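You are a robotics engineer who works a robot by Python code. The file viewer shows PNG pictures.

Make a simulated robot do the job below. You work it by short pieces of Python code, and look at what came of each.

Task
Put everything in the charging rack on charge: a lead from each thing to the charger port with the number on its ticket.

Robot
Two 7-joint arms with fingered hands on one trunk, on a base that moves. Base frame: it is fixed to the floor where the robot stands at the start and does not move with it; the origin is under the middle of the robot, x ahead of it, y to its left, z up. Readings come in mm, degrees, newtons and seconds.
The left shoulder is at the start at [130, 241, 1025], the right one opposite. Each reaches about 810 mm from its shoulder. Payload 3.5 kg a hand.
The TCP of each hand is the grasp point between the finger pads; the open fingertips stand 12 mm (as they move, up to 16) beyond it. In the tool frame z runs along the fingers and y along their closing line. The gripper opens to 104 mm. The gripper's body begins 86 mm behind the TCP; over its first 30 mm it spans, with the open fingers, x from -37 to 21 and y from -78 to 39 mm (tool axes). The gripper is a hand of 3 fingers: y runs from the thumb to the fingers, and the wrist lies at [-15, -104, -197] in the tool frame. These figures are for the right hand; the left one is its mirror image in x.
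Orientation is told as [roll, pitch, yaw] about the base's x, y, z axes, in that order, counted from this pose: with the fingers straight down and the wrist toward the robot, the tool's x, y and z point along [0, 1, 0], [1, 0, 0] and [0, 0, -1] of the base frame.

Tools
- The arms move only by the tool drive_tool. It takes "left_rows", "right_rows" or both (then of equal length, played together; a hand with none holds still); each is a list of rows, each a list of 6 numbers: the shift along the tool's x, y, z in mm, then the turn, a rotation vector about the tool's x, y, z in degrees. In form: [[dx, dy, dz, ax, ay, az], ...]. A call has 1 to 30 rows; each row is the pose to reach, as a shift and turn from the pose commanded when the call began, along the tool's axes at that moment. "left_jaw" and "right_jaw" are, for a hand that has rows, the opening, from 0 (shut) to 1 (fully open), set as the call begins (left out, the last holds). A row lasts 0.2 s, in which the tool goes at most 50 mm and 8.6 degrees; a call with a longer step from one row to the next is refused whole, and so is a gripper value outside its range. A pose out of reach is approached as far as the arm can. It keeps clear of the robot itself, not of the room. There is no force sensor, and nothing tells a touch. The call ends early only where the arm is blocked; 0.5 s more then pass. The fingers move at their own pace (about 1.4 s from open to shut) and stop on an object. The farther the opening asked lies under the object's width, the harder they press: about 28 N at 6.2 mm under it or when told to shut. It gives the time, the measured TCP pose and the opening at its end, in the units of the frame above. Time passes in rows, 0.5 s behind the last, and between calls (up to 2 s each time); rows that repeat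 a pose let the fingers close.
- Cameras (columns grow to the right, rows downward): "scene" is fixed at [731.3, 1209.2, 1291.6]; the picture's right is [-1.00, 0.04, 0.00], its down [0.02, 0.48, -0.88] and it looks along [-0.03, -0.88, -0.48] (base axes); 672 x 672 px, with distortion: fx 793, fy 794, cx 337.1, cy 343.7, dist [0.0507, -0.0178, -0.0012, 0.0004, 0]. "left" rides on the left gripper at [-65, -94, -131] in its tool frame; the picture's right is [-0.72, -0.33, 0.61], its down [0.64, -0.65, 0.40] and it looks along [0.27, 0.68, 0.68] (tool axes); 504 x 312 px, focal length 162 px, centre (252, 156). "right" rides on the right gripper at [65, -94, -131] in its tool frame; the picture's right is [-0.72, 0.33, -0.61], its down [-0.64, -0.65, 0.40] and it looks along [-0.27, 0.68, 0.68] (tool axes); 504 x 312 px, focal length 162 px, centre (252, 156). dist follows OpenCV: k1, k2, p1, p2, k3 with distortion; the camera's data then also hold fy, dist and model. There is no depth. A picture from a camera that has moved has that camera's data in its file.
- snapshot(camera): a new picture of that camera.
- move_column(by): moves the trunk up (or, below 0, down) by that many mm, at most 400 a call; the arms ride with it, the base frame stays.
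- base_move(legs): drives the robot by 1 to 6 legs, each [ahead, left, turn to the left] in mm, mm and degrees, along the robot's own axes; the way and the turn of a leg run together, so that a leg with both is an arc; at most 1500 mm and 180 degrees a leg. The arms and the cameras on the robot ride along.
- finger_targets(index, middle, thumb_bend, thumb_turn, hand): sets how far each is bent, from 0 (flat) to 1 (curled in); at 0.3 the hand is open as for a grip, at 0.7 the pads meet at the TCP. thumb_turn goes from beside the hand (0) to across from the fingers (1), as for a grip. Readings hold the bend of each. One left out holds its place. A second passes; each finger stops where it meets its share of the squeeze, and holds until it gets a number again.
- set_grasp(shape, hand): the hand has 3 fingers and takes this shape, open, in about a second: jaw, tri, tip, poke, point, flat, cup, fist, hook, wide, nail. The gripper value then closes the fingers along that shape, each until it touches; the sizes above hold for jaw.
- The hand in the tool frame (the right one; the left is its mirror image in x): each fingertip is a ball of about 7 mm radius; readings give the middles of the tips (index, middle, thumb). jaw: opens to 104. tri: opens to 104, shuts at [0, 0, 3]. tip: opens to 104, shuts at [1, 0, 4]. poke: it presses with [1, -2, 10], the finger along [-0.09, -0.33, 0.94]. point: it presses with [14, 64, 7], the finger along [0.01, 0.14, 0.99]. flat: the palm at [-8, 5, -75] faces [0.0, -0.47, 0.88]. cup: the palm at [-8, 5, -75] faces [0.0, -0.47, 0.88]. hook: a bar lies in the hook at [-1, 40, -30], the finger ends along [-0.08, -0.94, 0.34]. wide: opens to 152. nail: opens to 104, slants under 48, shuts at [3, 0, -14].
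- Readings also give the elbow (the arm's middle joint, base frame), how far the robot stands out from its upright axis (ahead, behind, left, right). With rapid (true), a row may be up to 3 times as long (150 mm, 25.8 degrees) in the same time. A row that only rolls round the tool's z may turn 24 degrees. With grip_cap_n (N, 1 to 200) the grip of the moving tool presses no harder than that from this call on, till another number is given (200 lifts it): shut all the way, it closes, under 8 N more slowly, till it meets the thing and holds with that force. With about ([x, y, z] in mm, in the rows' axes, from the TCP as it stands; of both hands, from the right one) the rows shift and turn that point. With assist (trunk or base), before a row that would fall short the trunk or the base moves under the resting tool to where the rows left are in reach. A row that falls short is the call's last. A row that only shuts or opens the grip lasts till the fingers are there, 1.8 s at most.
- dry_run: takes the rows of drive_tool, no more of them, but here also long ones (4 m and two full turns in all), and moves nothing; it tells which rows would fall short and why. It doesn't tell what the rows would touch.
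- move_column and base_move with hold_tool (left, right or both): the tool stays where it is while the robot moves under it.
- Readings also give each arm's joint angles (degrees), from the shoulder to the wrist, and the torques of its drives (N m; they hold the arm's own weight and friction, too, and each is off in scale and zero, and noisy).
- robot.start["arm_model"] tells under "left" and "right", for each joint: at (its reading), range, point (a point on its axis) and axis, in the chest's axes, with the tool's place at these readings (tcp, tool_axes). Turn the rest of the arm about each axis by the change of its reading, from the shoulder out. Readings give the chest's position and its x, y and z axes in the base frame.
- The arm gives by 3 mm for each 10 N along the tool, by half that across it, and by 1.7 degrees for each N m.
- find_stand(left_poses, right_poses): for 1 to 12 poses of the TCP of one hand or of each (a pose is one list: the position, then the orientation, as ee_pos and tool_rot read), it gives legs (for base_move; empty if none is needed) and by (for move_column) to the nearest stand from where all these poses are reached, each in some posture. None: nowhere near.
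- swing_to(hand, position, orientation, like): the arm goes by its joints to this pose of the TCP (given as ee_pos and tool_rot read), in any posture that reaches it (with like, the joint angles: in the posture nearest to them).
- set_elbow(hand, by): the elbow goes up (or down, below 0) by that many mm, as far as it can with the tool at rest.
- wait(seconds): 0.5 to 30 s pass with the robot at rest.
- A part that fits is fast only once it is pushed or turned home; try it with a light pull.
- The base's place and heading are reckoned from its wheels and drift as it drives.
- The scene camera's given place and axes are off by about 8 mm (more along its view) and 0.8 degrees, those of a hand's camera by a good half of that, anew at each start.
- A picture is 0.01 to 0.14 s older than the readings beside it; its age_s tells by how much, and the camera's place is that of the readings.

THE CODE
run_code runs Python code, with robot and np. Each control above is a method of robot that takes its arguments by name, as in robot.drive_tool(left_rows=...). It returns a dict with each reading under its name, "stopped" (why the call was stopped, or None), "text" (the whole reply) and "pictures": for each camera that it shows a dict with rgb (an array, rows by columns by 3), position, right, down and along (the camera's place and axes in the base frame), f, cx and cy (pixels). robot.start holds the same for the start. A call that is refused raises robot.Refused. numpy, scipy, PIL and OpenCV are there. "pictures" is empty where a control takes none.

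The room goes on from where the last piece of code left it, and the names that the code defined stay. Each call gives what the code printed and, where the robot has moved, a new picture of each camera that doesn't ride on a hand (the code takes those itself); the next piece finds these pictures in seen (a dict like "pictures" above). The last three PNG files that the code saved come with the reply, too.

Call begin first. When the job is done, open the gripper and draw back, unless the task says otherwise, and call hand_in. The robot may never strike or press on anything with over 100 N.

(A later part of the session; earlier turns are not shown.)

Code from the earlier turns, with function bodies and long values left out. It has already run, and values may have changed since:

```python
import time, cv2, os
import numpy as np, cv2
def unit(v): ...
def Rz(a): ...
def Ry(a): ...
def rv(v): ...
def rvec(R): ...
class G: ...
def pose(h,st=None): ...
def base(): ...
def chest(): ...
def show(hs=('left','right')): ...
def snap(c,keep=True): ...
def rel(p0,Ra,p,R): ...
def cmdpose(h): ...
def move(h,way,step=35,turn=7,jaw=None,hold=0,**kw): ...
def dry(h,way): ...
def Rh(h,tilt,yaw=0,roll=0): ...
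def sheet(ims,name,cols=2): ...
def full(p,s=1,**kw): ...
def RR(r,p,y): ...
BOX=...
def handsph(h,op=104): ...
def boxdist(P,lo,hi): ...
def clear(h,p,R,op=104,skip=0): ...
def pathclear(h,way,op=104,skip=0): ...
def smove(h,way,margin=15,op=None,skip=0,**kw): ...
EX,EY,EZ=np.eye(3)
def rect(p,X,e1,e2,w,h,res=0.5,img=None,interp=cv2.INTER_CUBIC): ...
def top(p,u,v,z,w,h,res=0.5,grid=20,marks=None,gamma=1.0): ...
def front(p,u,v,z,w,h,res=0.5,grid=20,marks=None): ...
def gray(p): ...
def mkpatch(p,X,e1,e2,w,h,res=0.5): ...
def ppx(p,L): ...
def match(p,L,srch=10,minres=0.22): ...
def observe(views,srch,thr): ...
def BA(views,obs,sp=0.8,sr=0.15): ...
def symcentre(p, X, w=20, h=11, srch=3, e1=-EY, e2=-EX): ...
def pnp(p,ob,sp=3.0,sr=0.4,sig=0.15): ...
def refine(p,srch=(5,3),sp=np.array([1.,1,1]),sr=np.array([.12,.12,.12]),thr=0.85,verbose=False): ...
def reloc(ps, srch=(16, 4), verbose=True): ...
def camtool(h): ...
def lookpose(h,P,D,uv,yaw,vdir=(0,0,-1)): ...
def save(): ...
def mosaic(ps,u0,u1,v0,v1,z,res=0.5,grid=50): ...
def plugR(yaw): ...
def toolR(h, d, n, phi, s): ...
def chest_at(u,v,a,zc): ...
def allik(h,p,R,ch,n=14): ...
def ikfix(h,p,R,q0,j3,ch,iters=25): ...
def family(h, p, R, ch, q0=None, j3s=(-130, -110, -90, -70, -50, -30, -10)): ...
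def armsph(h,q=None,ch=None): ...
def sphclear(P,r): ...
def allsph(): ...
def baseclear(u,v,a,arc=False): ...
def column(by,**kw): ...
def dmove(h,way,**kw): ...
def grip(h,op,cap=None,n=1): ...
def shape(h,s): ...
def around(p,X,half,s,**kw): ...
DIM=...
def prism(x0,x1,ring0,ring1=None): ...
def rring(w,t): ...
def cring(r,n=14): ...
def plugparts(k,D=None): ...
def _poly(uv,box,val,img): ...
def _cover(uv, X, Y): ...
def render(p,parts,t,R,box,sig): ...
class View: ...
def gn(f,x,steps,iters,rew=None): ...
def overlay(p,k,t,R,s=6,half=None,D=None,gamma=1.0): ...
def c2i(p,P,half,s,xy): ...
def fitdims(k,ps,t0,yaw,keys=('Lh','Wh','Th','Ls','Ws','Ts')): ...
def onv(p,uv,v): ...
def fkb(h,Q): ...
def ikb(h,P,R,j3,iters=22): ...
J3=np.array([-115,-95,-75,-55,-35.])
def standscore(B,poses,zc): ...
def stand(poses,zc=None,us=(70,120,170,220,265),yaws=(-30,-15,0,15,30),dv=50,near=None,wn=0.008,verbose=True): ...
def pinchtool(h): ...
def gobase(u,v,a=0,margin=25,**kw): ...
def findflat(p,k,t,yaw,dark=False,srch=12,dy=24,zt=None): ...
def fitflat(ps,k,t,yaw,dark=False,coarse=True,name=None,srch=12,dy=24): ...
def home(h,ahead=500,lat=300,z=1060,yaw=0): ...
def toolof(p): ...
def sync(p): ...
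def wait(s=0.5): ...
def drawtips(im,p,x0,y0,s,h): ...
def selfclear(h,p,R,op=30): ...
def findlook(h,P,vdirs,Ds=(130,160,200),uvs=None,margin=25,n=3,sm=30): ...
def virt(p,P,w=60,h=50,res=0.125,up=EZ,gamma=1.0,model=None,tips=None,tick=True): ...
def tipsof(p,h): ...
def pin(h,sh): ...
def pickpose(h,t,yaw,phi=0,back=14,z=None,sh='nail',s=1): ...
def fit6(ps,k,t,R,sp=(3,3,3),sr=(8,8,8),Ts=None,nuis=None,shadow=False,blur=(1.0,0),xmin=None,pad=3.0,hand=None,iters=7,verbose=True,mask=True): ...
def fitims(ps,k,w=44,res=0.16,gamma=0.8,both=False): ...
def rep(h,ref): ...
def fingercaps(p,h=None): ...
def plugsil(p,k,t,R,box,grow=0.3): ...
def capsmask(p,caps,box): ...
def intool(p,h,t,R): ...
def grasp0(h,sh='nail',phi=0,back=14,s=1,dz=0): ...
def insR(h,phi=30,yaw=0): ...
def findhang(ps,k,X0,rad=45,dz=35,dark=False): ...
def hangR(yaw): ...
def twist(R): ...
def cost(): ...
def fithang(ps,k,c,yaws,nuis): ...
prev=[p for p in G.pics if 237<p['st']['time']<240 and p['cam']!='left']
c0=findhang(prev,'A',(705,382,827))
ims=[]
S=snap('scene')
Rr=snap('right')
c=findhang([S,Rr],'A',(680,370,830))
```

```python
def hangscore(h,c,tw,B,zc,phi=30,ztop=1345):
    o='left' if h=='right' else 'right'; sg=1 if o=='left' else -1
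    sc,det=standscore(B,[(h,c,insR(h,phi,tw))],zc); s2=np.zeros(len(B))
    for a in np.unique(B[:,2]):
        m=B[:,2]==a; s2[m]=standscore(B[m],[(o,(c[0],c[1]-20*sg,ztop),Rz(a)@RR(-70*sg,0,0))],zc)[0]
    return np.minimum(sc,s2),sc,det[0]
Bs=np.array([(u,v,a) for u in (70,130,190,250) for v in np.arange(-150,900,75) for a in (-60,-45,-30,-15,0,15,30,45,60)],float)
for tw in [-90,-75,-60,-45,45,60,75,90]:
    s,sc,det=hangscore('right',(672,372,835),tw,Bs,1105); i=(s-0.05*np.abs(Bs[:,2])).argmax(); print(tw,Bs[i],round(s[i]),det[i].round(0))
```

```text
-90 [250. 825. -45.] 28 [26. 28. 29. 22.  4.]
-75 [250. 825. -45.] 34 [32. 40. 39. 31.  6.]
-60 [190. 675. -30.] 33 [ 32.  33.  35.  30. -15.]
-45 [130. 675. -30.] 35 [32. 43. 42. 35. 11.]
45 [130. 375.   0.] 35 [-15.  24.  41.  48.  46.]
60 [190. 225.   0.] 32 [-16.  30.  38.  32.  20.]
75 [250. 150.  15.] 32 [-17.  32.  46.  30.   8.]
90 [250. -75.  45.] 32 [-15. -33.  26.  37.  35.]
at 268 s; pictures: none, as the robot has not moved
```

```python
c=np.array([672,372,833.])
for ys in [(0,55,-34),(0,-45,46),(0,45,-44)]:
    print(ys,end=' '); stand([('right',c,insR('right',30,y)) for y in ys]+[('left',(680,350,1345),RR(-70,0,0))],us=(70,130,190),yaws=(-30,-15,0,15),wn=0.003)
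for phi in [30,45]:
    print(phi,end=' '); stand([('right',c,insR('right',phi,91)),('left',(680,350,1345),Rz(30)@RR(-70,0,0))],us=(130,190,250),yaws=(15,30,45),wn=0.003)
show()
```

```text
(0, 55, -34) stand [130.  416.5   0. ] score 28.8 best 28.8 [[32, 33, 33, 33, 33], [-12, -27, 23, 30, 35], [25, 25, 29, 33, -15], [10, 23, 36, 42, 32]]
(0, -45, 46) stand [ 70.  416.5   0. ] score 27.1 best 27.1 [[32, 39, 41, 47, 41], [28, 25, 27, 26, -2], [-14, -29, 24, 32, 36], [15, 28, 39, 36, 28]]
(0, 45, -44) stand [ 70.  416.5   0. ] score 27.8 best 27.8 [[32, 39, 41, 47, 41], [-14, -29, 26, 33, 37], [29, 26, 28, 27, -2], [15, 28, 39, 36, 28]]
30 stand [250.  61.  30.] score 29.1 best 29.1 [[-13, -33, 29, 36, 23], [6, 20, 34, 48, 38]]
45 stand [250.  61.  30.] score 32.1 best 32.1 [[4, 27, 34, 38, 26], [6, 20, 34, 48, 38]]
left [ 681.1  350.1 1345.6] rpy [-80.    0.1  19.9] open 6.5 q [130, 16, -80, 68, 98, -33, 94]
right [626.1 225.2 999.6] rpy [-0.2 -9.8 19.5] open 28.6 q [92, 51, -61, 129, 52, -96, 67]
base [ 62.3 233.   19.6] chest [ 138.  261. 1105.] t 267.6
at 268 s; pictures: none, as the robot has not moved
```

```python
lib20=r'''
def airview(h,c,yaw,phi=30,back=50,up=42):
    R=insR(h,phi,yaw); return np.array(c)-Rz(yaw)@EX*back+[0,0,up]-R@pin(h,'tip'),R
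def grasppose(h,t,R,yaw,back=16,phi=30,dn=0.0,flats=False):
    d=R[:,0]; n=R[:,1 if flats else 2]; n=n*np.sign(-n@(Rz(yaw)@EX)); Rt=toolR(h,d,n,phi,1)
    return t-back*d+dn*n-Rt@pin(h,'tip'),Rt,n
def rep(h,ref=None): print(h,'' if ref is None else 'dpos '+str((pose(h)[0]-ref).round(1)),'op',G.st[h+'_opening'],G.st[h+'_fingertips'][0],G.st[h+'_fingertips'][2])
'''
open('lib20.py','w').write(lib20); exec(lib20)
print(dmove('left',[((680,350,1345),Rz(8)@RR(-70,0,0))],step=20,turn=5))
print(dmove('right',((600,60,1000),RR(0,-10,20))))
print(gobase(100,420,0,hold_tool='left')); show()
Rr=snap('right'); reloc([Rr]); print(G.W)
S=snap('scene'); Rr=snap('right'); c=findhang([S,Rr],'A',(680,370,830))
```

```text
True
True
True
left [ 679.6  350.  1346.4] rpy [-70.   -0.2   8.1] open 6.2 q [140, 21, -84, 79, 90, -45, 108]
right [ 549.3   77.  1000.3] rpy [ -0.3 -10.    0.6] open 28.6 q [83, 94, -51, 140, 70, -69, 51]
base [101.5 419.3   0.5] chest [ 179.  419. 1104.] t 278.2
reloc: no landmarks
[17.489518353118928, array([-1.9 , -1.16,  0.  ])]
hang [673. 384. 834.] [0.84 0.67]
at 279 s; pictures: scene
```

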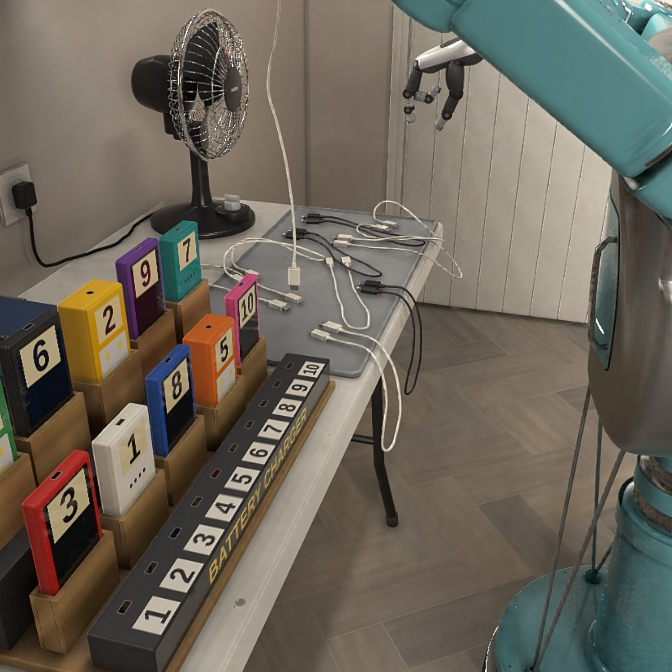

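```python
pv,Rv=airview('right',c,5,back=65,up=45)
way=[(pv+[-10,-130,60],insR('right',45,-10)),(pv,Rv)]
print(dmove('right',way,hold=2)); show(['right'])
Rr=snap('right'); reloc([Rr]); print(G.W); S=snap('scene')
c=findhang([S,Rr],'A',c,rad=25,dz=15); t,R=fithang([S,Rr],'A',c,[-115,-90,-65],[1,0])
sheet(fitims([S,Rr],'A',both=True,w=50,res=0.18),'a.png',4); full(Rr,1.6).save('b.png')
```

```text
DRY right hand would fall short: row 1 (row 1: joint 4 at its end (1 is at the shoulder); short by 136.0 mm and 63.0 degrees; another posture of the arm reaches the last pose; with assist the robot looks for a place from which the rows are in reach)
False
right [ 549.3   77.  1000.3] rpy [ -0.3 -10.    0.6] open 28.6 q [83, 94, -51, 140, 70, -69, 51]
base [101.5 419.3   0.5] chest [ 179.  419. 1104.] t 278.2
reloc: no landmarks
[17.489518353118928, array([-1.9 , -1.16,  0.  ])]
hang [673. 383. 834.] [0.84 0.68]
[(np.float64(5.4), -92), (np.float64(5.3), -89), (np.float64(7.3), -69)]
t [673.4 382.7 820.6] axis [ 0.01  0.01 -1.  ] twist -88.7 sd [0.8 0.7 0.9 3.8 1.9 1.2] nuis [0.2 0.1]
at 279 s; pictures: scene, a.png, b.png
```

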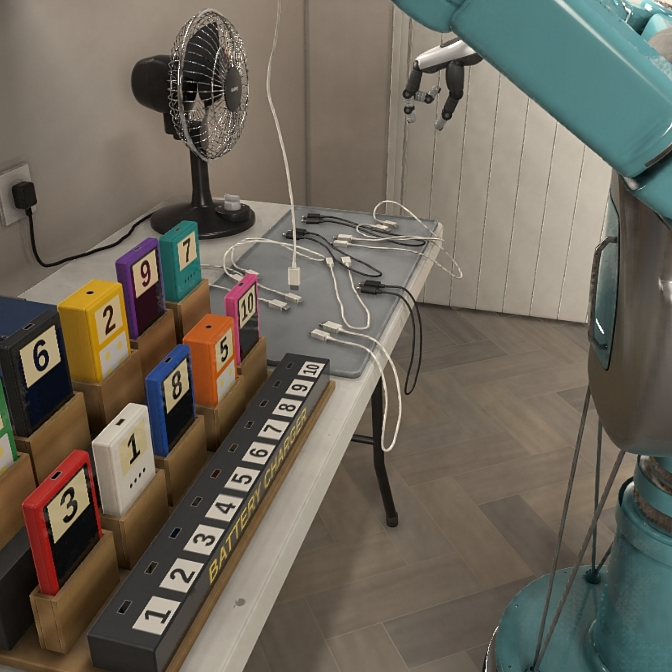

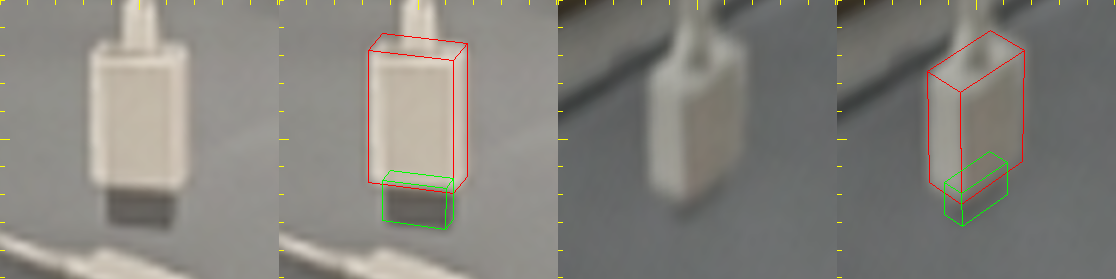

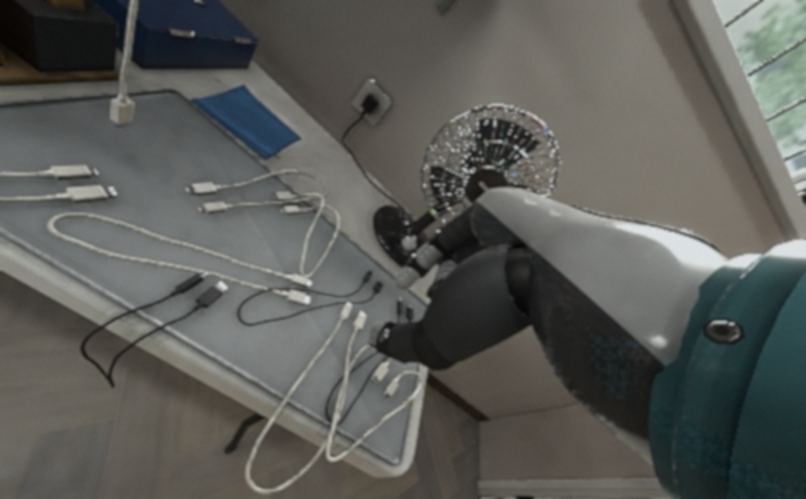

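```python
lib21=r'''
def wristoff(h): return np.array([-15. if h=='right' else 15.,-104,-197])
G.keep=[]   # (a,b,r) capsules to stay off
def segd(P,a,b):
    e=b-a; t=np.clip((P-a)@e/(e@e),0,1); return np.linalg.norm(P-a-t[:,None]*e,axis=1)
def evalpath(h,W,op,n0=0):
    c,C=chest(); P0,r=handsph(h,op); N=len(W)
    P=np.concatenate([P0@R.T+p for p,R in W]); rr=np.tile(r,N); env=np.full(len(P),1e3)
    for lo,hi in BOX.values(): env=np.minimum(env,boxdist(P,lo,hi)-rr)
    for a,b,rk in G.keep: env=np.minimum(env,segd(P,np.array(a,float),np.array(b,float))-rr-rk)
    o='left' if h=='right' else 'right'; po,Ro=pose(o); Q,s=handsph(o,max(20,G.st[o+'_opening'])); Q=Q@Ro.T+po; A,a=armsph(o); Q=np.vstack([Q,A]); s=np.r_[s,a]
    env=np.minimum(env,(np.linalg.norm(P[:,None]-Q[None],axis=2)-rr[:,None]-s[None]).min(1))
    return env.reshape(N,-1).min(1)
def ikmargin(h,W):
    c,C=chest(); Pp=np.array([C.T@(p-c) for p,R in W]); Rr=np.array([C.T@R for p,R in W])
    Q,m,pts=ikb(h,np.repeat(Pp,5,0),np.repeat(Rr,5,0),np.tile(J3,len(W)),16); return np.sort(np.minimum(m.reshape(-1,5),25),1)[:,-2:].mean(1)
def plan(h,goal,margin=25,op=None,n=11,tries=6,near=None,maxd=None):
    op=G.st[h+'_opening'] if op is None else op; p0,Ra=cmdpose(h); p1,Rb=np.array(goal[0],float),goal[1]; wo=wristoff(h)
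    w0,w1=p0+Ra@wo,p1+Rb@wo; w=rvec(Ra.T@Rb); ts=np.linspace(0,1,n+1)[1:]; A=Rz(base()[2]); sg=1 if h=='left' else -1; cands=[]; big=np.linalg.norm(w)>35
    rots=[(w,None)]
    if np.linalg.norm(w)>120: rots.append((w-unit(w)*360,None))
    for wv,_ in rots:
      for ph in([1,0.55,1.8] if big else[1]):
        for off in[(x,y,z) for x in(-60,0,70,140) for y in(-60,0,100,200) for z in(0,70,150)]:
            o=A@(np.array(off)*[1,sg,1]); W=[]
            for t in ts:
                R=Ra@rv(wv*t**ph); W.append((w0+(w1-w0)*t+o*np.sin(np.pi*t)-R@wo,R))
            W[-1]=(p1,Rb); ln=np.linalg.norm(np.diff([p0]+[x[0] for x in W],axis=0),axis=1).sum()
            if near is not None and max(np.linalg.norm(x[0]-near) for x in W)>maxd: continue
            cands.append([W,ln+abs(np.log(ph))*30+np.linalg.norm(wv)*0.5])
    e0=evalpath(h,[(p0,Ra),(p1,Rb)],op); req=np.minimum(margin,np.minimum(e0[0]-2+ts*60,e0[1]-2+(1-ts)*60))
    cands.sort(key=lambda c:c[1]); good=[]
    for W,ln in cands:
        e=evalpath(h,W,op)
        if (e>=req).all(): good.append((W,ln,np.minimum(e,50).mean()))
        if len(good)>=70: break
    if not good: print('plan: no clear path; ends',e0.round()); return None
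    m=ikmargin(h,[x for g in good for x in g[0]]).reshape(len(good),-1)
    sc=np.array([min(mm[:-1].min(),18)+0.3*mm.mean()-0.02*g[1]+0.1*g[2] for g,mm in zip(good,m)])
    for i in np.argsort(-sc)[:tries]:
        d=dry(h,good[i][0])
        if 'every row' in d: return good[i][0]
    print('plan: dry fails',m[sc.argmax()].round(),d[:230]); return None
def go(h,goal,step=35,turn=7,hold=1,**kw):
    W=plan(h,goal,**kw)
    return W is not None and move(h,W,step=step,turn=turn,hold=hold)
def need(x):
    if not x: raise RuntimeError('step failed')
'''
open('lib21.py','w').write(lib21); exec(lib21)
need(gobase(50,410,0,hold_tool='left'))
G.keep=[(c,c+[0,0,480],5)]
t0=time.time(); need(go('right',(pv,Rv),hold=2)); print(time.time()-t0); show(['right'])
Rr=snap('right'); reloc([Rr]); print(G.W); S=snap('scene')
c=findhang([S,Rr],'A',c,rad=25,dz=15); t,R=fithang([S,Rr],'A',c,[-115,-90,-65],[1,0])
sheet(fitims([S,Rr],'A',both=True,w=50,res=0.18),'a.png',4); full(Rr,1.6).save('b.png')
```

```text
11.19909381866455
right [605.8 380.  883.1] rpy [-60.4  -0.1  94.9] open 28.6 q [70, 40, -73, 122, 22, -44, -23]
base [ 47.  408.    0.4] chest [ 127.  411. 1100.] t 286.3
reloc: no landmarks
[17.489518353118928, array([-1.9 , -1.16,  0.  ])]
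hang [674. 380. 833.] [0.86 0.7 ]
[(np.float64(12.1), -90), (np.float64(11.6), -88), (np.float64(10.2), -69)]
t [673.4 382.7 821.2] axis [ 0.02  0.04 -1.  ] twist -69.1 sd [0.5 1.  0.6 1.8 1.5 1.1] nuis [0.  0.1]
at 286 s; pictures: scene, a.png, b.png
```

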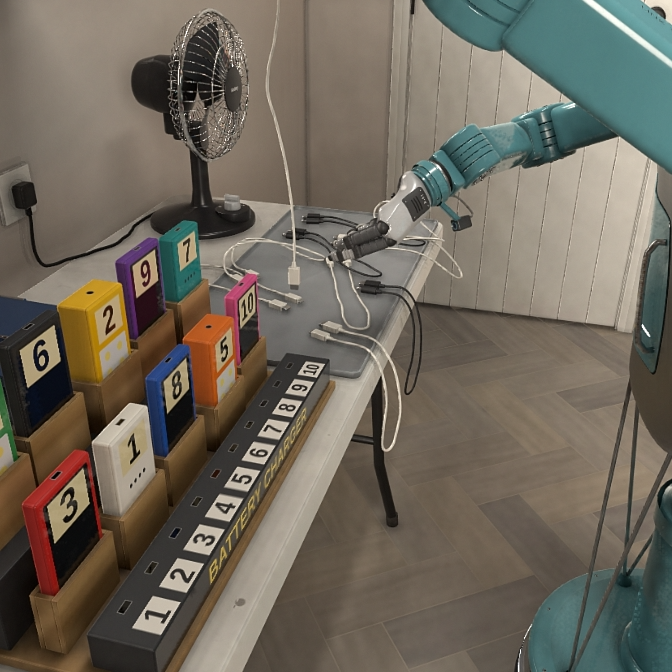

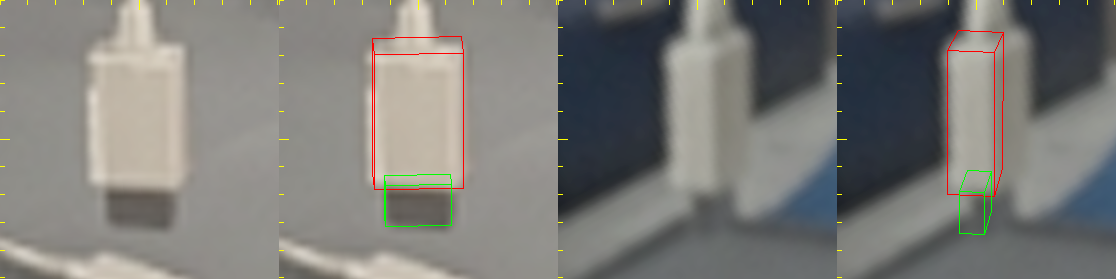

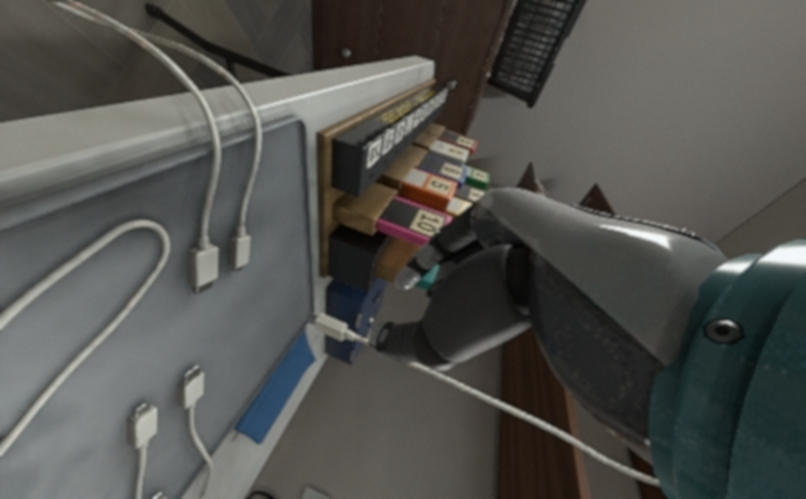

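```python
column(130); wait(1.5); show()
Rr=snap('right'); reloc([Rr]); print(G.W); S=snap('scene')
c=findhang([S,Rr],'A',c+[0,0,130],rad=25,dz=15); t,R=fithang([S,Rr],'A',c,[-115,-90,-65],[1,0])
sheet(fitims([S,Rr],'A',both=True,w=50,res=0.18),'a.png',4); full(Rr,1.6).save('b.png')
```

```text
left [ 680.   349.2 1474.9] rpy [-69.8   0.    8. ] open 6.1 q [112, 1, -40, 48, 65, -63, 77]
right [ 605.2  380.6 1012.5] rpy [-60.5   0.   94.9] open 28.6 q [62, 36, -69, 112, 30, -39, -34]
base [ 47.  408.    0.4] chest [  85.  410. 1233.] t 290.2
right dx [-0.27  3.09 -0.54 -0.04 -0.01 -0.28] lm 5 / 5 med 0.06
[17.212755977158626, array([-3.48,  4.19,  0.  ])]
hang [672. 381. 965.] [0.9  0.85]
[(np.float64(6.6), -87), (np.float64(6.3), -86), (np.float64(8.2), -69)]
t [672.5 380.7 951.8] axis [ 0.    0.01 -1.  ] twist -86.3 sd [0.5 0.9 0.6 2.7 1.4 1. ] nuis [-0.1 -0.6]
at 290 s; pictures: scene, a.png, b.png
```

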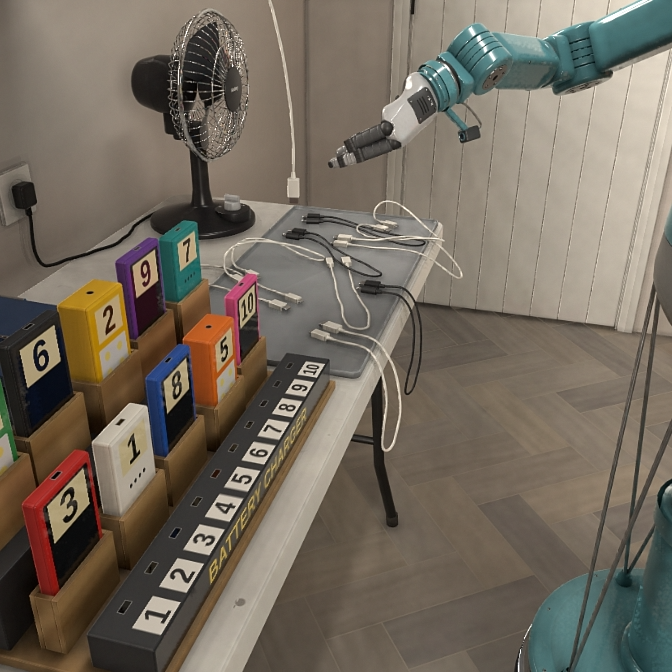

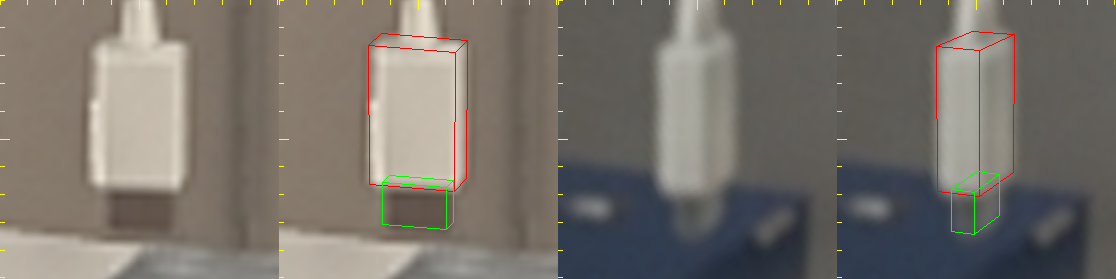

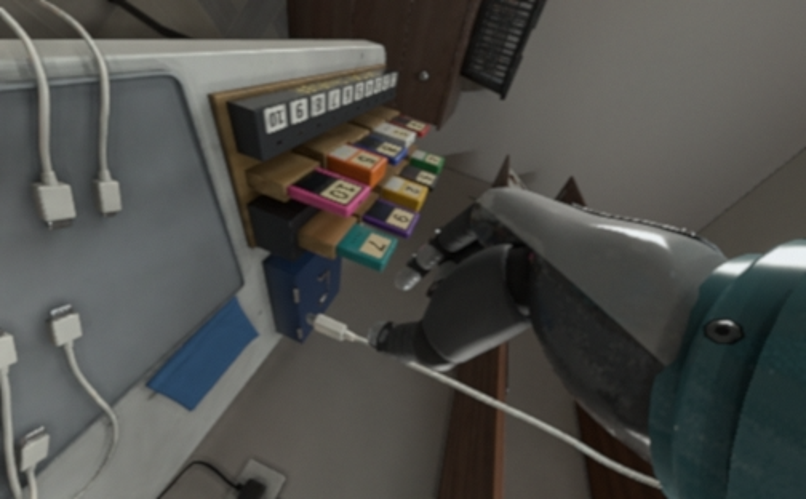

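```python
sync(Rr); G.keep=[]
pg,Rg,n=grasppose('right',t,R,4,back=14,flats=True); cc=t-14*R[:,0]
def about(p,R,c,a): A=Rz(a); return c+A@(p-c),A@R
for a in [50,-45,-42]: print(a,dry('right',[(pg+n*40,Rg),(pg,Rg),about(pg,Rg,cc,a/2),about(pg,Rg,cc,a)])[:200])
print(ikmargin('right',[about(pg,Rg,cc,a) for a in (-60,-45,-30,0,30,45,60)]))
need(move('right',[(pg+n*45,Rg),(pg,Rg)],step=15,hold=1)); Ra=snap('right'); Sa=snap('scene')
grip('right',0,cap=4,n=8); rep('right'); Rb=snap('right'); Sb=snap('scene')
sheet([virt(p,cc,60,60,0.18) for p in (Sa,Ra,Sb,Rb)],'a.png',4)
```

```text
50 every row is in reach
-45 every row is in reach
-42 every row is in reach
[ 21.82  25.    25.    25.    25.   -18.12 -99.  ]
right  op 0.0 [0.5, 8.0, 4.9] [-0.4, -11.3, 3.1]
at 296 s; pictures: scene, a.png
```

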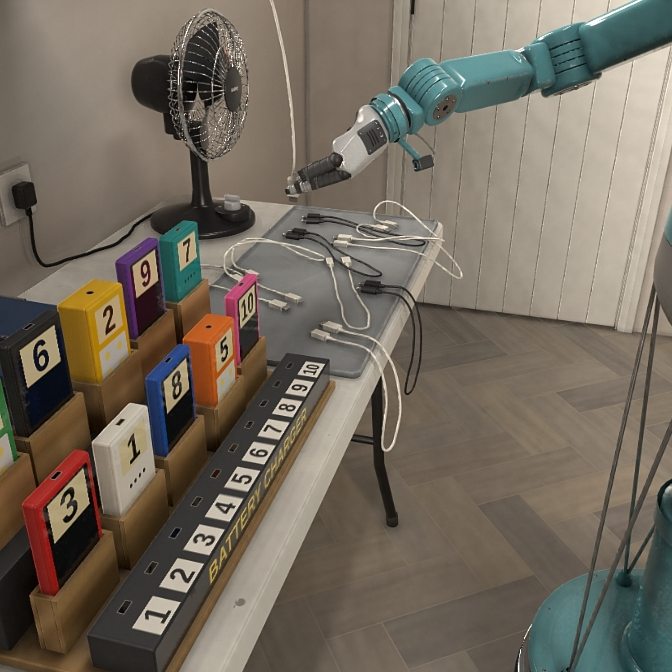

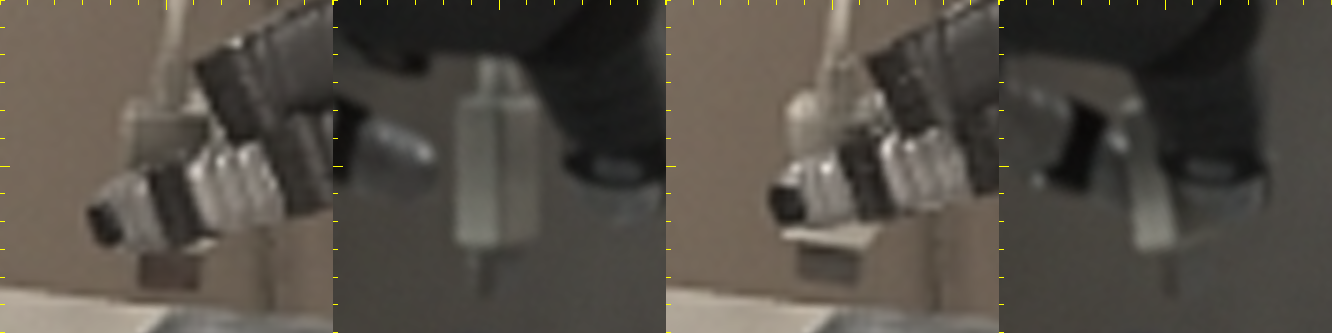

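```python
need(move('right',[about(pg,Rg,cc,a) for a in (10,20,30,40,50)],step=20,turn=6,hold=2))
grip('right',30,n=6); Ra=snap('right')
p2,R2=about(pg,Rg,cc,50); n2=Rz(50)@n
need(move('right',[(p2+n2*55+[0,0,20],R2)],step=12,hold=1))
pv,Rv=airview('right',c,-30,back=55,up=35)
G.keep=[(c,c+[0,0,480],3)]
need(go('right',(pv,Rv),hold=3,margin=20)); G.keep=[]
Rr=snap('right'); refine(Rr,verbose=True); S=snap('scene')
c=findhang([S,Rr],'A',c,rad=20,dz=10); t,R=fithang([S,Rr],'A',c,[-80,-50,-25,0],[1,0])
sheet(fitims([S,Rr],'A',both=True,w=50,res=0.18),'a.png',4)
```

```text
right dx [-1.06 -1.22  0.16  0.02 -0.09  0.17] lm 6 / 6 med 0.13
hang [673. 382. 966.] [0.84 0.79]
[(np.float64(8.2), -63), (np.float64(5.5), -25), (np.float64(5.8), -25), (np.float64(6.0), -21)]
t [674.7 380.8 951.2] axis [ 0.02 -0.03 -1.  ] twist -25.4 sd [0.4 0.8 0.9 3.  1.6 1.1] nuis [ 0.1 -0.3]
at 310 s; pictures: scene, a.png
```

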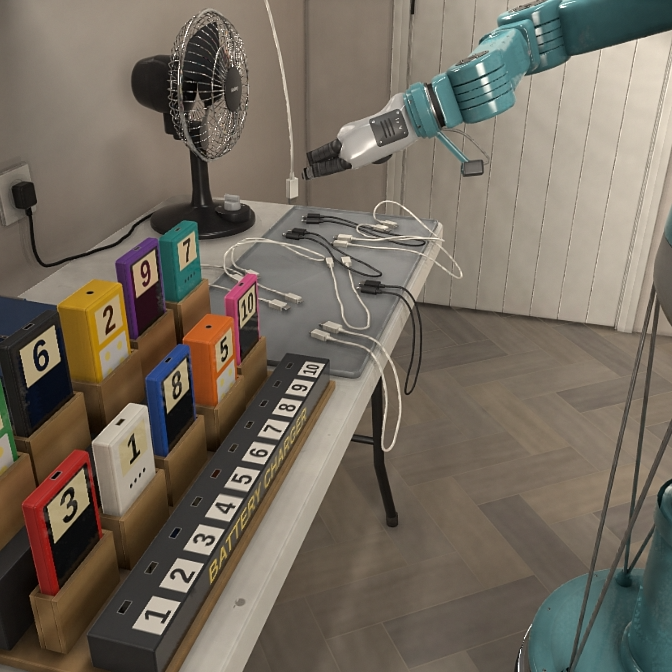

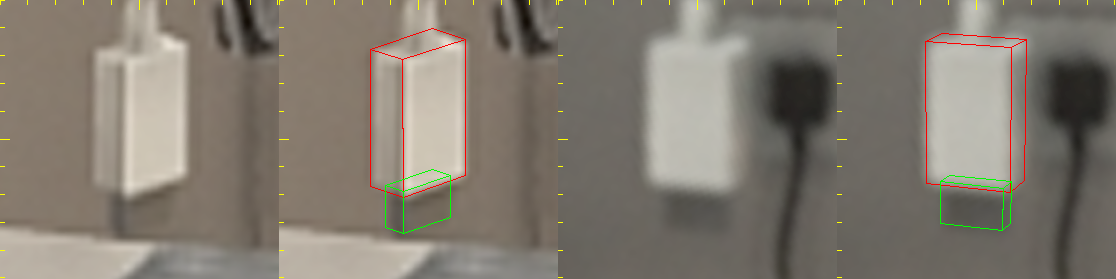

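```python
sync(Rr)
pg,Rg,n=grasppose('right',t,R,-25,back=16.5); cc=t-14*R[:,0]
need(move('right',[(pg+n*40,Rg),(pg,Rg)],step=15,hold=1)); ps=[snap('scene'),snap('right')]
grip('right',0,cap=4,n=8); rep('right'); ps+=[snap('scene'),snap('right')]
grip('right',0,cap=12,n=5); rep('right')
grip('right',0,cap=22,n=5); wait(1); rep('right'); ps+=[snap('scene'),snap('right')]
sheet([virt(p,cc,60,60,0.18,gamma=0.8) for p in ps[0::2]+ps[1::2]],'a.png',3)
```

```text
right  op 7.7 [0.8, 11.4, 4.8] [-1.2, -15.2, 3.2]
right  op 7.9 [0.8, 11.4, 4.8] [-1.2, -15.2, 3.2]
right  op 5.7 [1.7, 10.0, 4.6] [-0.2, -14.7, 3.2]
at 318 s; pictures: scene, a.png
```

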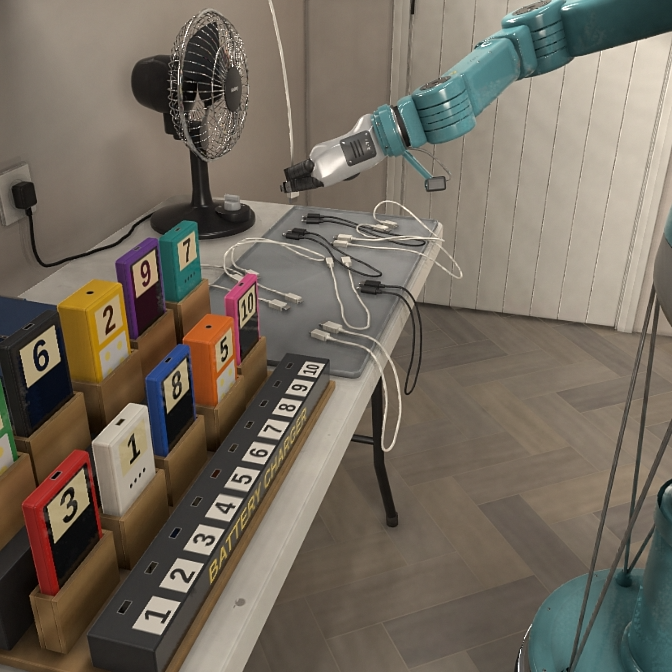

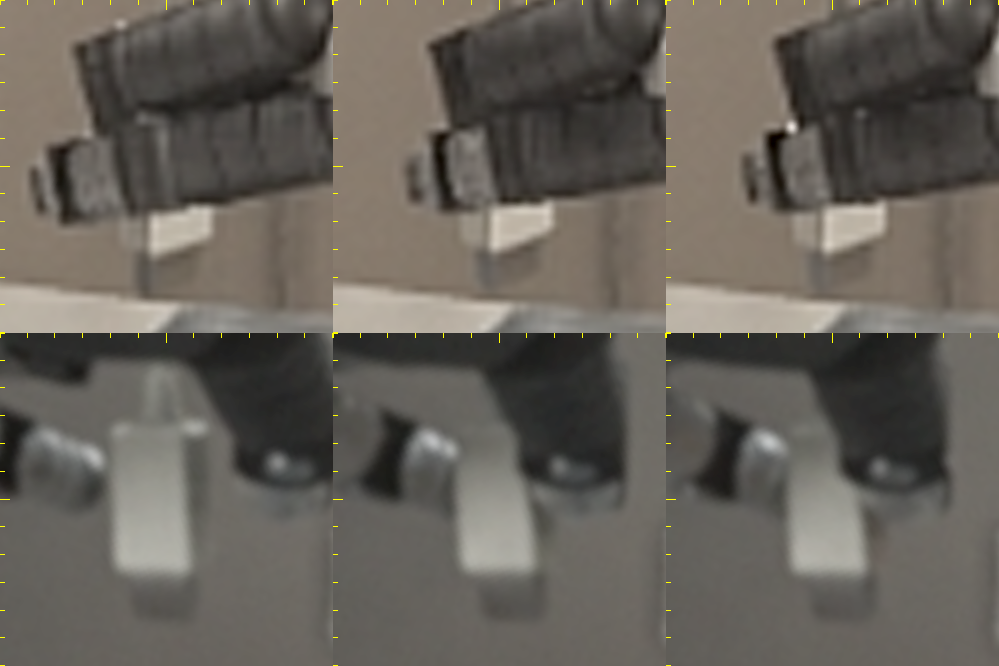

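```python
src=open('lib11.py').read()
i0=src.index('def render'); i1=src.index("SIG={")
rs=src[i0:i1].replace("        lay[k]=ims;","""        if k==1:
            a,b=proj(p,np.array([[V[0,0],0,0],[V[-1,0],0,0]])@R.T+t); e=(b-a)/((b-a)@(b-a)+1e-6); s=((X-a[0])*e[0]+(Y-a[1])*e[1]-0.5)*0.6
            ims+=[cov*s,cov*s*s]+([] if rnd else[ims[1]*s])
        lay[k]=ims;""")
i0=src.index('class View'); i1=src.index('def gn')
vs=src[i0:i1].replace("; s.w=np.ones(m.sum())","; s.w=np.ones(m.sum())\n        s.bgi=None if p.get('bg') is None else p['bg'][y0:y1,x0:x1].astype(np.float32)/255").replace("        if shadow:","        if s.bgi is not None: A.append((cv2.GaussianBlur(s.bgi,(0,0),extra) if extra>0 else s.bgi)[s.m]*out[s.m][:,None]*3)\n        if shadow:")
lib22=rs+vs+r'''
DIM['A'].update(Th=8.6); DIM['C'].update(Wh=12.4,Th=8.6)
G.g={}
def describe(h,tg,Rg,sh='tip'):
    R0_=toolR(h,EX,EZ,30,1); c=Rg.T@(pin(h,sh)-tg)
    print(h,'pinch at (back,w,n)',(c*[-1,1,1]).round(1),'rot (twist,pitch,yaw)',rvec(R0_@Rg).round(1),'tip in tool',(tg+Rg[:,0]*7.5).round(2))
def inhand(h,k,ps,g=None,nuis=None,sp=(2,2,2),sr=(8,8,8),blur=(1.0,0),sh='tip',xmin=None):
    tg,Rg=g or G.g[h]; Ts=[]
    for p in ps: Ts.append(toolof(p) if p['cam']==h else p.get('tool_'+h,p['poses'][h]))
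    tg,Rg=fit6(ps,k,tg,Rg,sp=sp,sr=sr,Ts=Ts,nuis=nuis or[0 if p['cam']==h else 0.35 for p in ps],hand=h,blur=blur,xmin=xmin)
    describe(h,tg,Rg,sh); return tg,Rg
def pair(h,others=('scene',),verbose=False,**kw):
    p=snap(h); x=refine(p,verbose=verbose,**kw); o=[p]
    for c in others:
        q=snap(c)
        if c!='scene': refine(q,verbose=verbose,**kw)
        q['tool_'+h]=toolof(p); q['poses'][h]=toolof(p); o.append(q)
    return o
'''
open('lib22.py','w').write(lib22); exec(lib22)
ps=pair('right',verbose=True)
G.g['right']=inhand('right','A',ps,grasp0('right','tip',30,16.5))
sheet(fitims(ps,'A',both=True,w=44,res=0.14),'a.png',4)
```

```text
right dx [-0.23 -1.15 -0.84  0.01  0.01  0.04] lm 3 / 4 med 0.11
fit A dx [-0.   1.8  0.5  1.4 -2.3  2.3 -0.1 -0.1] sd [0.33 0.46 0.6  3.29 2.86 2.19] [0.034, 0.162]
right pinch at (back,w,n) [16.5 -1.1  0.1] rot (twist,pitch,yaw) [ 1.4 -2.3  2.3] tip in tool [21.68 -2.55 15.56]
at 318 s; pictures: a.png
```

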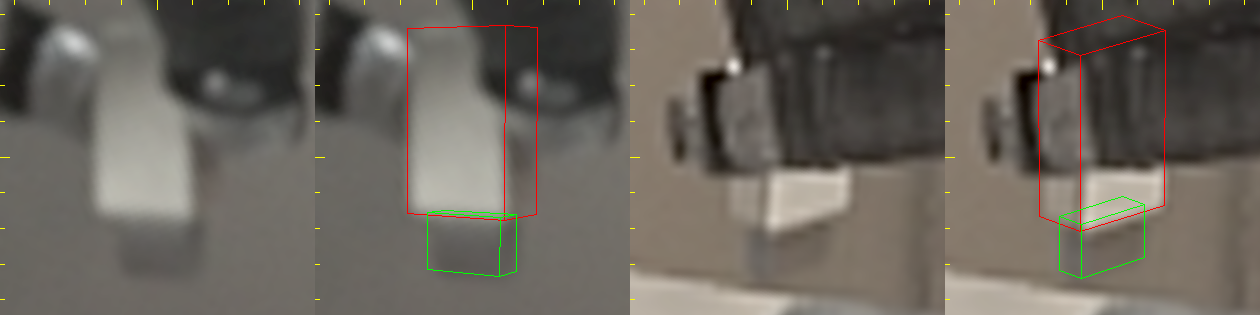

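```python
src=open('lib18.py').read(); i0=src.index('def fingercaps'); i1=src.index('_cm=capsmask')
lib23=src[i0:i1].replace("        pc=R.T@(p['position']-t)","        sx=1 if hh=='right' else -1\n        C+=[(i+[0,19,-38],np.array([6.*sx,32,-80]),10.5),(np.array([-10.*sx,30,-28]),np.array([-14.*sx,32,-75]),10.5),(np.array([-10.*sx,30,-28]),np.array([-10.*sx,2,-34]),8.5)]\n        pc=R.T@(p['position']-t)")
open('lib23.py','w').write(lib23); exec(lib23)
refA=ps
def flatR(h,yaw,phi,s=1): return toolR(h,Rz(yaw)@EX,EZ,phi,s)
need(go('left',((660,470,1290),Rz(-30)@RR(-25,0,0)),step=25))
need(go('right',((640,200,1100),Ry(-25)@flatR('right',140,30)),step=25))
need(go('left',((610,450,1100),Ry(-25)@flatR('left',-165,0)),step=25))
show()
```

```text
left [ 610.2  448.1 1101.8] rpy [ 24.1  -6.2 -76.3] open 6.2 q [78, 26, -56, 98, 65, -69, -21]
right [ 639.2  199.4 1100.6] rpy [ 10.3 -15.7  52.8] open 5.9 q [86, 49, -68, 74, 115, -61, -33]
base [ 47.4 413.1   0.1] chest [  85.  416. 1233.] t 327.6
at 328 s; pictures: scene
```

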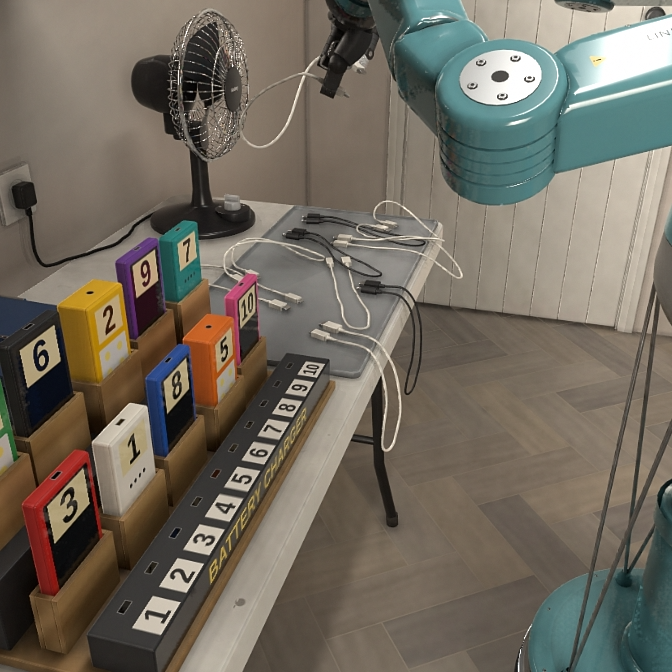

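```python
need(go('right',((665,340,1465),RR(75,0,0)),step=25))
Rl=insR('left',5,0); pl=np.array([660,335,995.])-Rl@pin('left','nail')
need(go('left',(pl,Rl),step=25,hold=2)); show()
L=snap('left'); full(L,1.5).save('a.png')
```

```text
left [675.5 331.9 998.7] rpy [ 85.1   0.  -90. ] open 6.2 q [49, 7, -62, 82, -23, -25, -24]
right [ 663.6  339.3 1464.9] rpy [74.8 -0.2 -0.5] open 5.6 q [120, 31, -75, 61, 119, -49, 61]
base [ 47.4 413.1   0.1] chest [  86.  413. 1230.] t 335.5
at 336 s; pictures: scene, a.png
```

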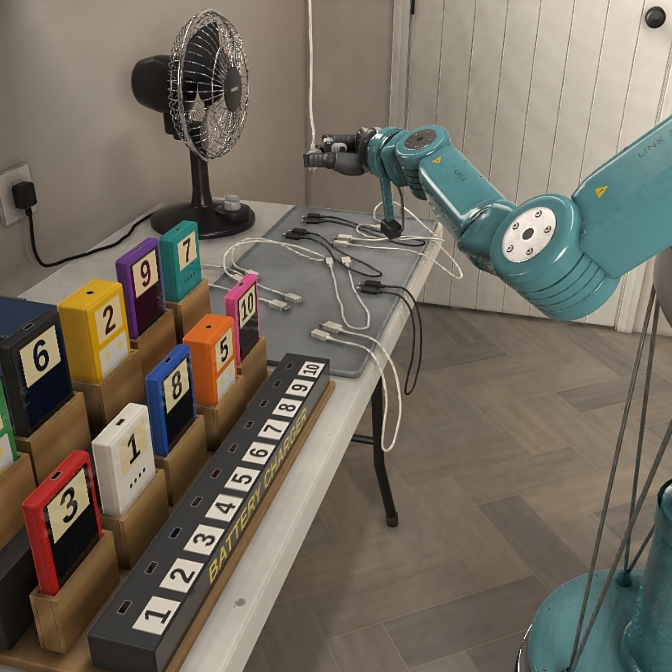

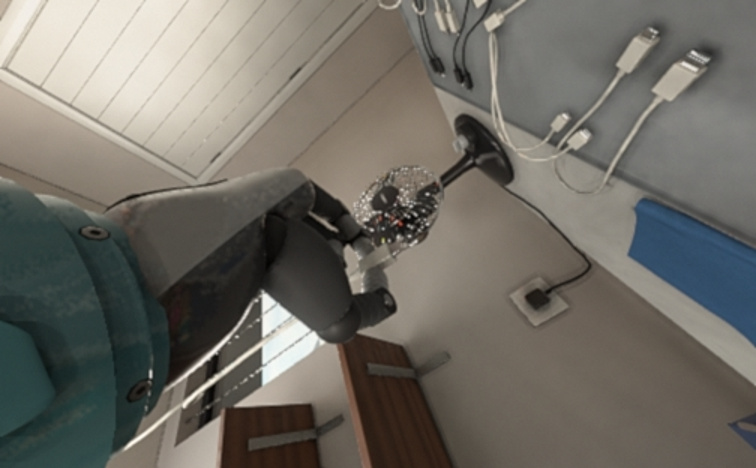

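```python
grip('left',34,n=6)
need(move('left',[(pl+[-60,0,5],Rl)],step=15))
shape('left','tip'); grip('left',28,n=2)
c=np.array([665,325,958.])
pv,Rv=airview('left',c,0,back=60,up=38); G.keep=[(c,c+[0,0,480],3)]
need(go('left',(pv,Rv),hold=3,margin=20)); G.keep=[]
L,S=pair('left',verbose=True)
c=findhang([S,L],'C',c,rad=40,dz=25); t,R=fithang([S,L],'C',c,[-45,-15,15,45],[1,0])
sheet(fitims([S,L],'C',both=True,w=50,res=0.18),'a.png',4)
```

```text
hang [688. 285. 983.] [0.84 0.22]
[(np.float64(6.5), -56), (np.float64(8.0), -7), (np.float64(10.6), -1), (np.float64(6.9), 43)]
t [689.9 283.8 974.2] axis [ 0.02  0.05 -1.  ] twist -55.8 sd [1.2 1.4 2.6 4.8 6.5 2.6] nuis [0.1 0.3]
at 346 s; pictures: scene, a.png
```

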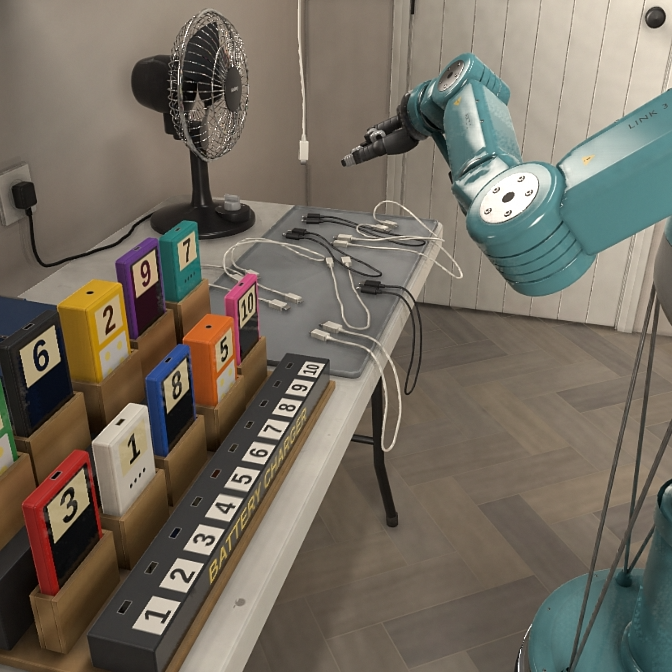

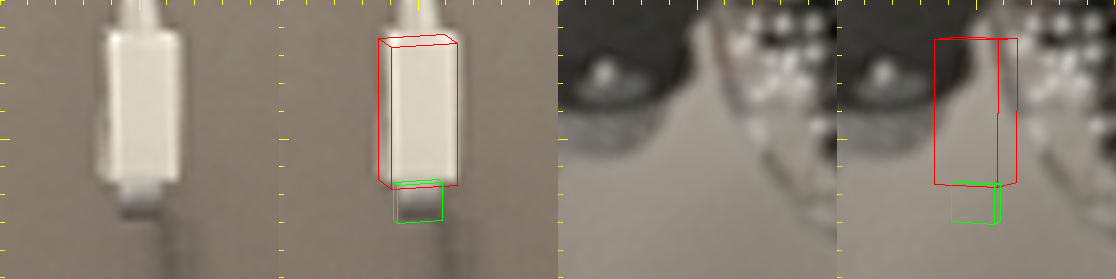

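```python
c=np.array([672,325,995.])
pv,Rv=airview('left',c,0,back=65,up=45)
need(dmove('left',(pv,Rv),hold=2))
L,S=pair('left',verbose=True); Rr=snap('right')
c=findhang([S,L],'C',c,rad=40,dz=25); t,R=fithang([S,L],'C',c,[-60,-30,0,30,60,90],[1,0])
sheet(fitims([S,L],'C',both=True,w=50,res=0.18),'a.png',4); sheet([full(L,1.3),full(Rr,1.3)],'b.png',2)
```

```text
hang [ 677.  320. 1000.] [0.95 0.68]
[(np.float64(4.7), -56), (np.float64(5.3), -54), (np.float64(8.2), -3), (np.float64(8.1), 40), (np.float64(7.7), 47), (np.float64(9.4), 97)]
t [678.6 318.3 987.5] axis [-0.    0.12 -0.99] twist -56.5 sd [0.5 0.8 1.2 3.1 2.3 1. ] nuis [ 0.1 -0.9]
at 347 s; pictures: scene, a.png, b.png
```

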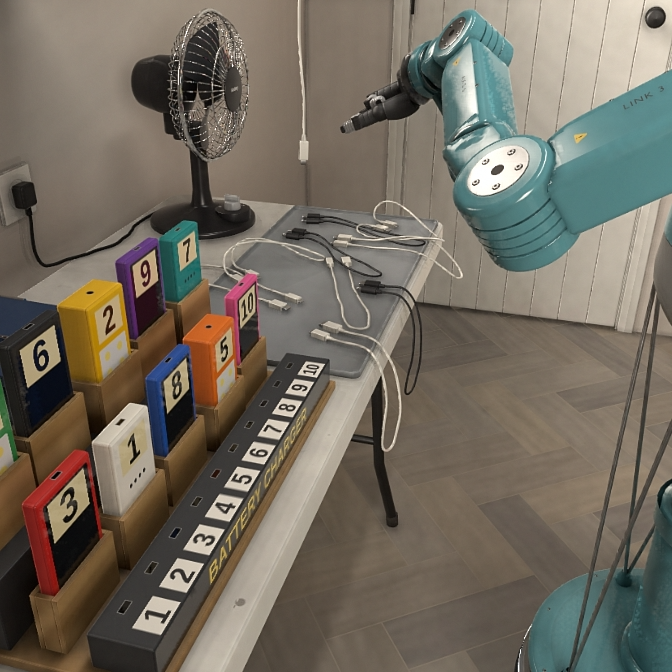

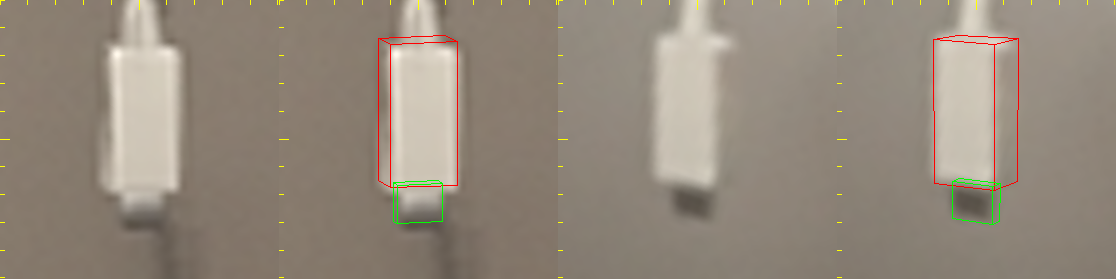

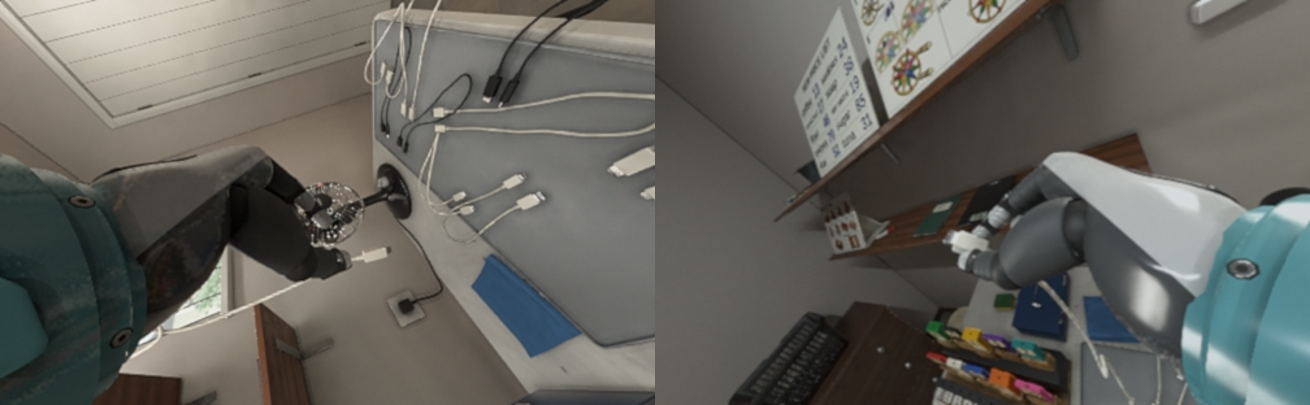

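```python
for u in [570,610,650]:
    for v in [260,320,380]:
        cc=np.array([u,v,1000.]); 
        print(u,v,ikmargin('left',[(cc,insR('left',30,y)) for y in (-60,-50,-40)]+[airview('left',cc,0,back=65,up=45)]).round(),ikmargin('right',[(cc+[-13,20,465],RR(75,0,0))]).round(),dry('left',[(cc-Rz(-56)@EX*50,insR('left',30,-56)),(cc,insR('left',30,-56))])[:90])
```

```text
570 260 [25. 25. 25. 24.] [25.] every row is in reach
570 320 [25. 25. 25. 25.] [25.] every row is in reach
570 380 [25. 25. 25. 21.] [25.] every row is in reach
610 260 [13. 24. 25. 24.] [25.] every row is in reach
610 320 [23. 25. 25. 25.] [25.] every row is in reach
610 380 [25. 25. 25. 25.] [25.] every row is in reach
650 260 [-99.   9.  23.  25.] [25.] left hand would fall short: row 2 (row 2: the arm is stretched; short by 9.0 mm and 0.0 de
650 320 [-99.  23.  25.  25.] [25.] every row is in reach
650 380 [-19.  25.  25.  25.] [25.] every row is in reach
at 347 s; pictures: scene
```

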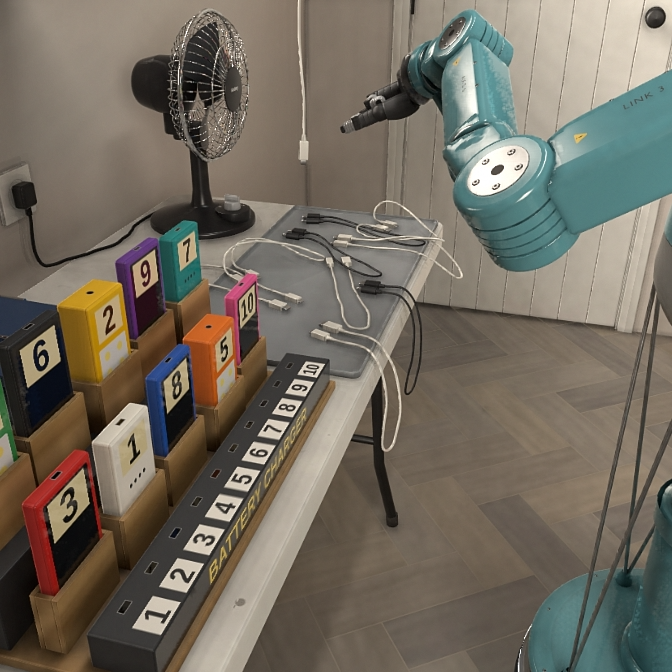

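```python
c=np.array([635,350,1000.])
need(go('left',airview('left',c,30,back=65,up=45),hold=1))
pr,Rr_=cmdpose('right'); need(dmove('right',(pr+[-43,32,0],Rr_),step=10,hold=2)); wait(1.5)
L1,S=pair('left',verbose=True)
c=findhang([S,L1],'C',c,rad=25,dz=15); G.keep=[(c,c+[0,0,480],3)]
need(go('left',airview('left',c,-45,back=60,up=45),hold=2,margin=20)); G.keep=[]
L2,S2=pair('left',verbose=True)
ps=[S,L1,L2]; t,R=fithang(ps,'C',c,[-75,-55,-35],[1,0.5,0])
sheet(fitims(ps,'C',both=True,w=44,res=0.19),'a.png',6)
```

```text
hang [ 642.  345. 1002.] [0.95 0.78]
[(np.float64(17.0), -85), (np.float64(20.8), -68), (np.float64(15.2), -57)]
t [640.9 342.8 987.6] axis [-0.01  0.08 -1.  ] twist -56.8 sd [0.6 0.5 0.6 2.  1.3 1. ] nuis [ 2.1 -0.8  0.2 -0. ]
at 357 s; pictures: scene, a.png
```

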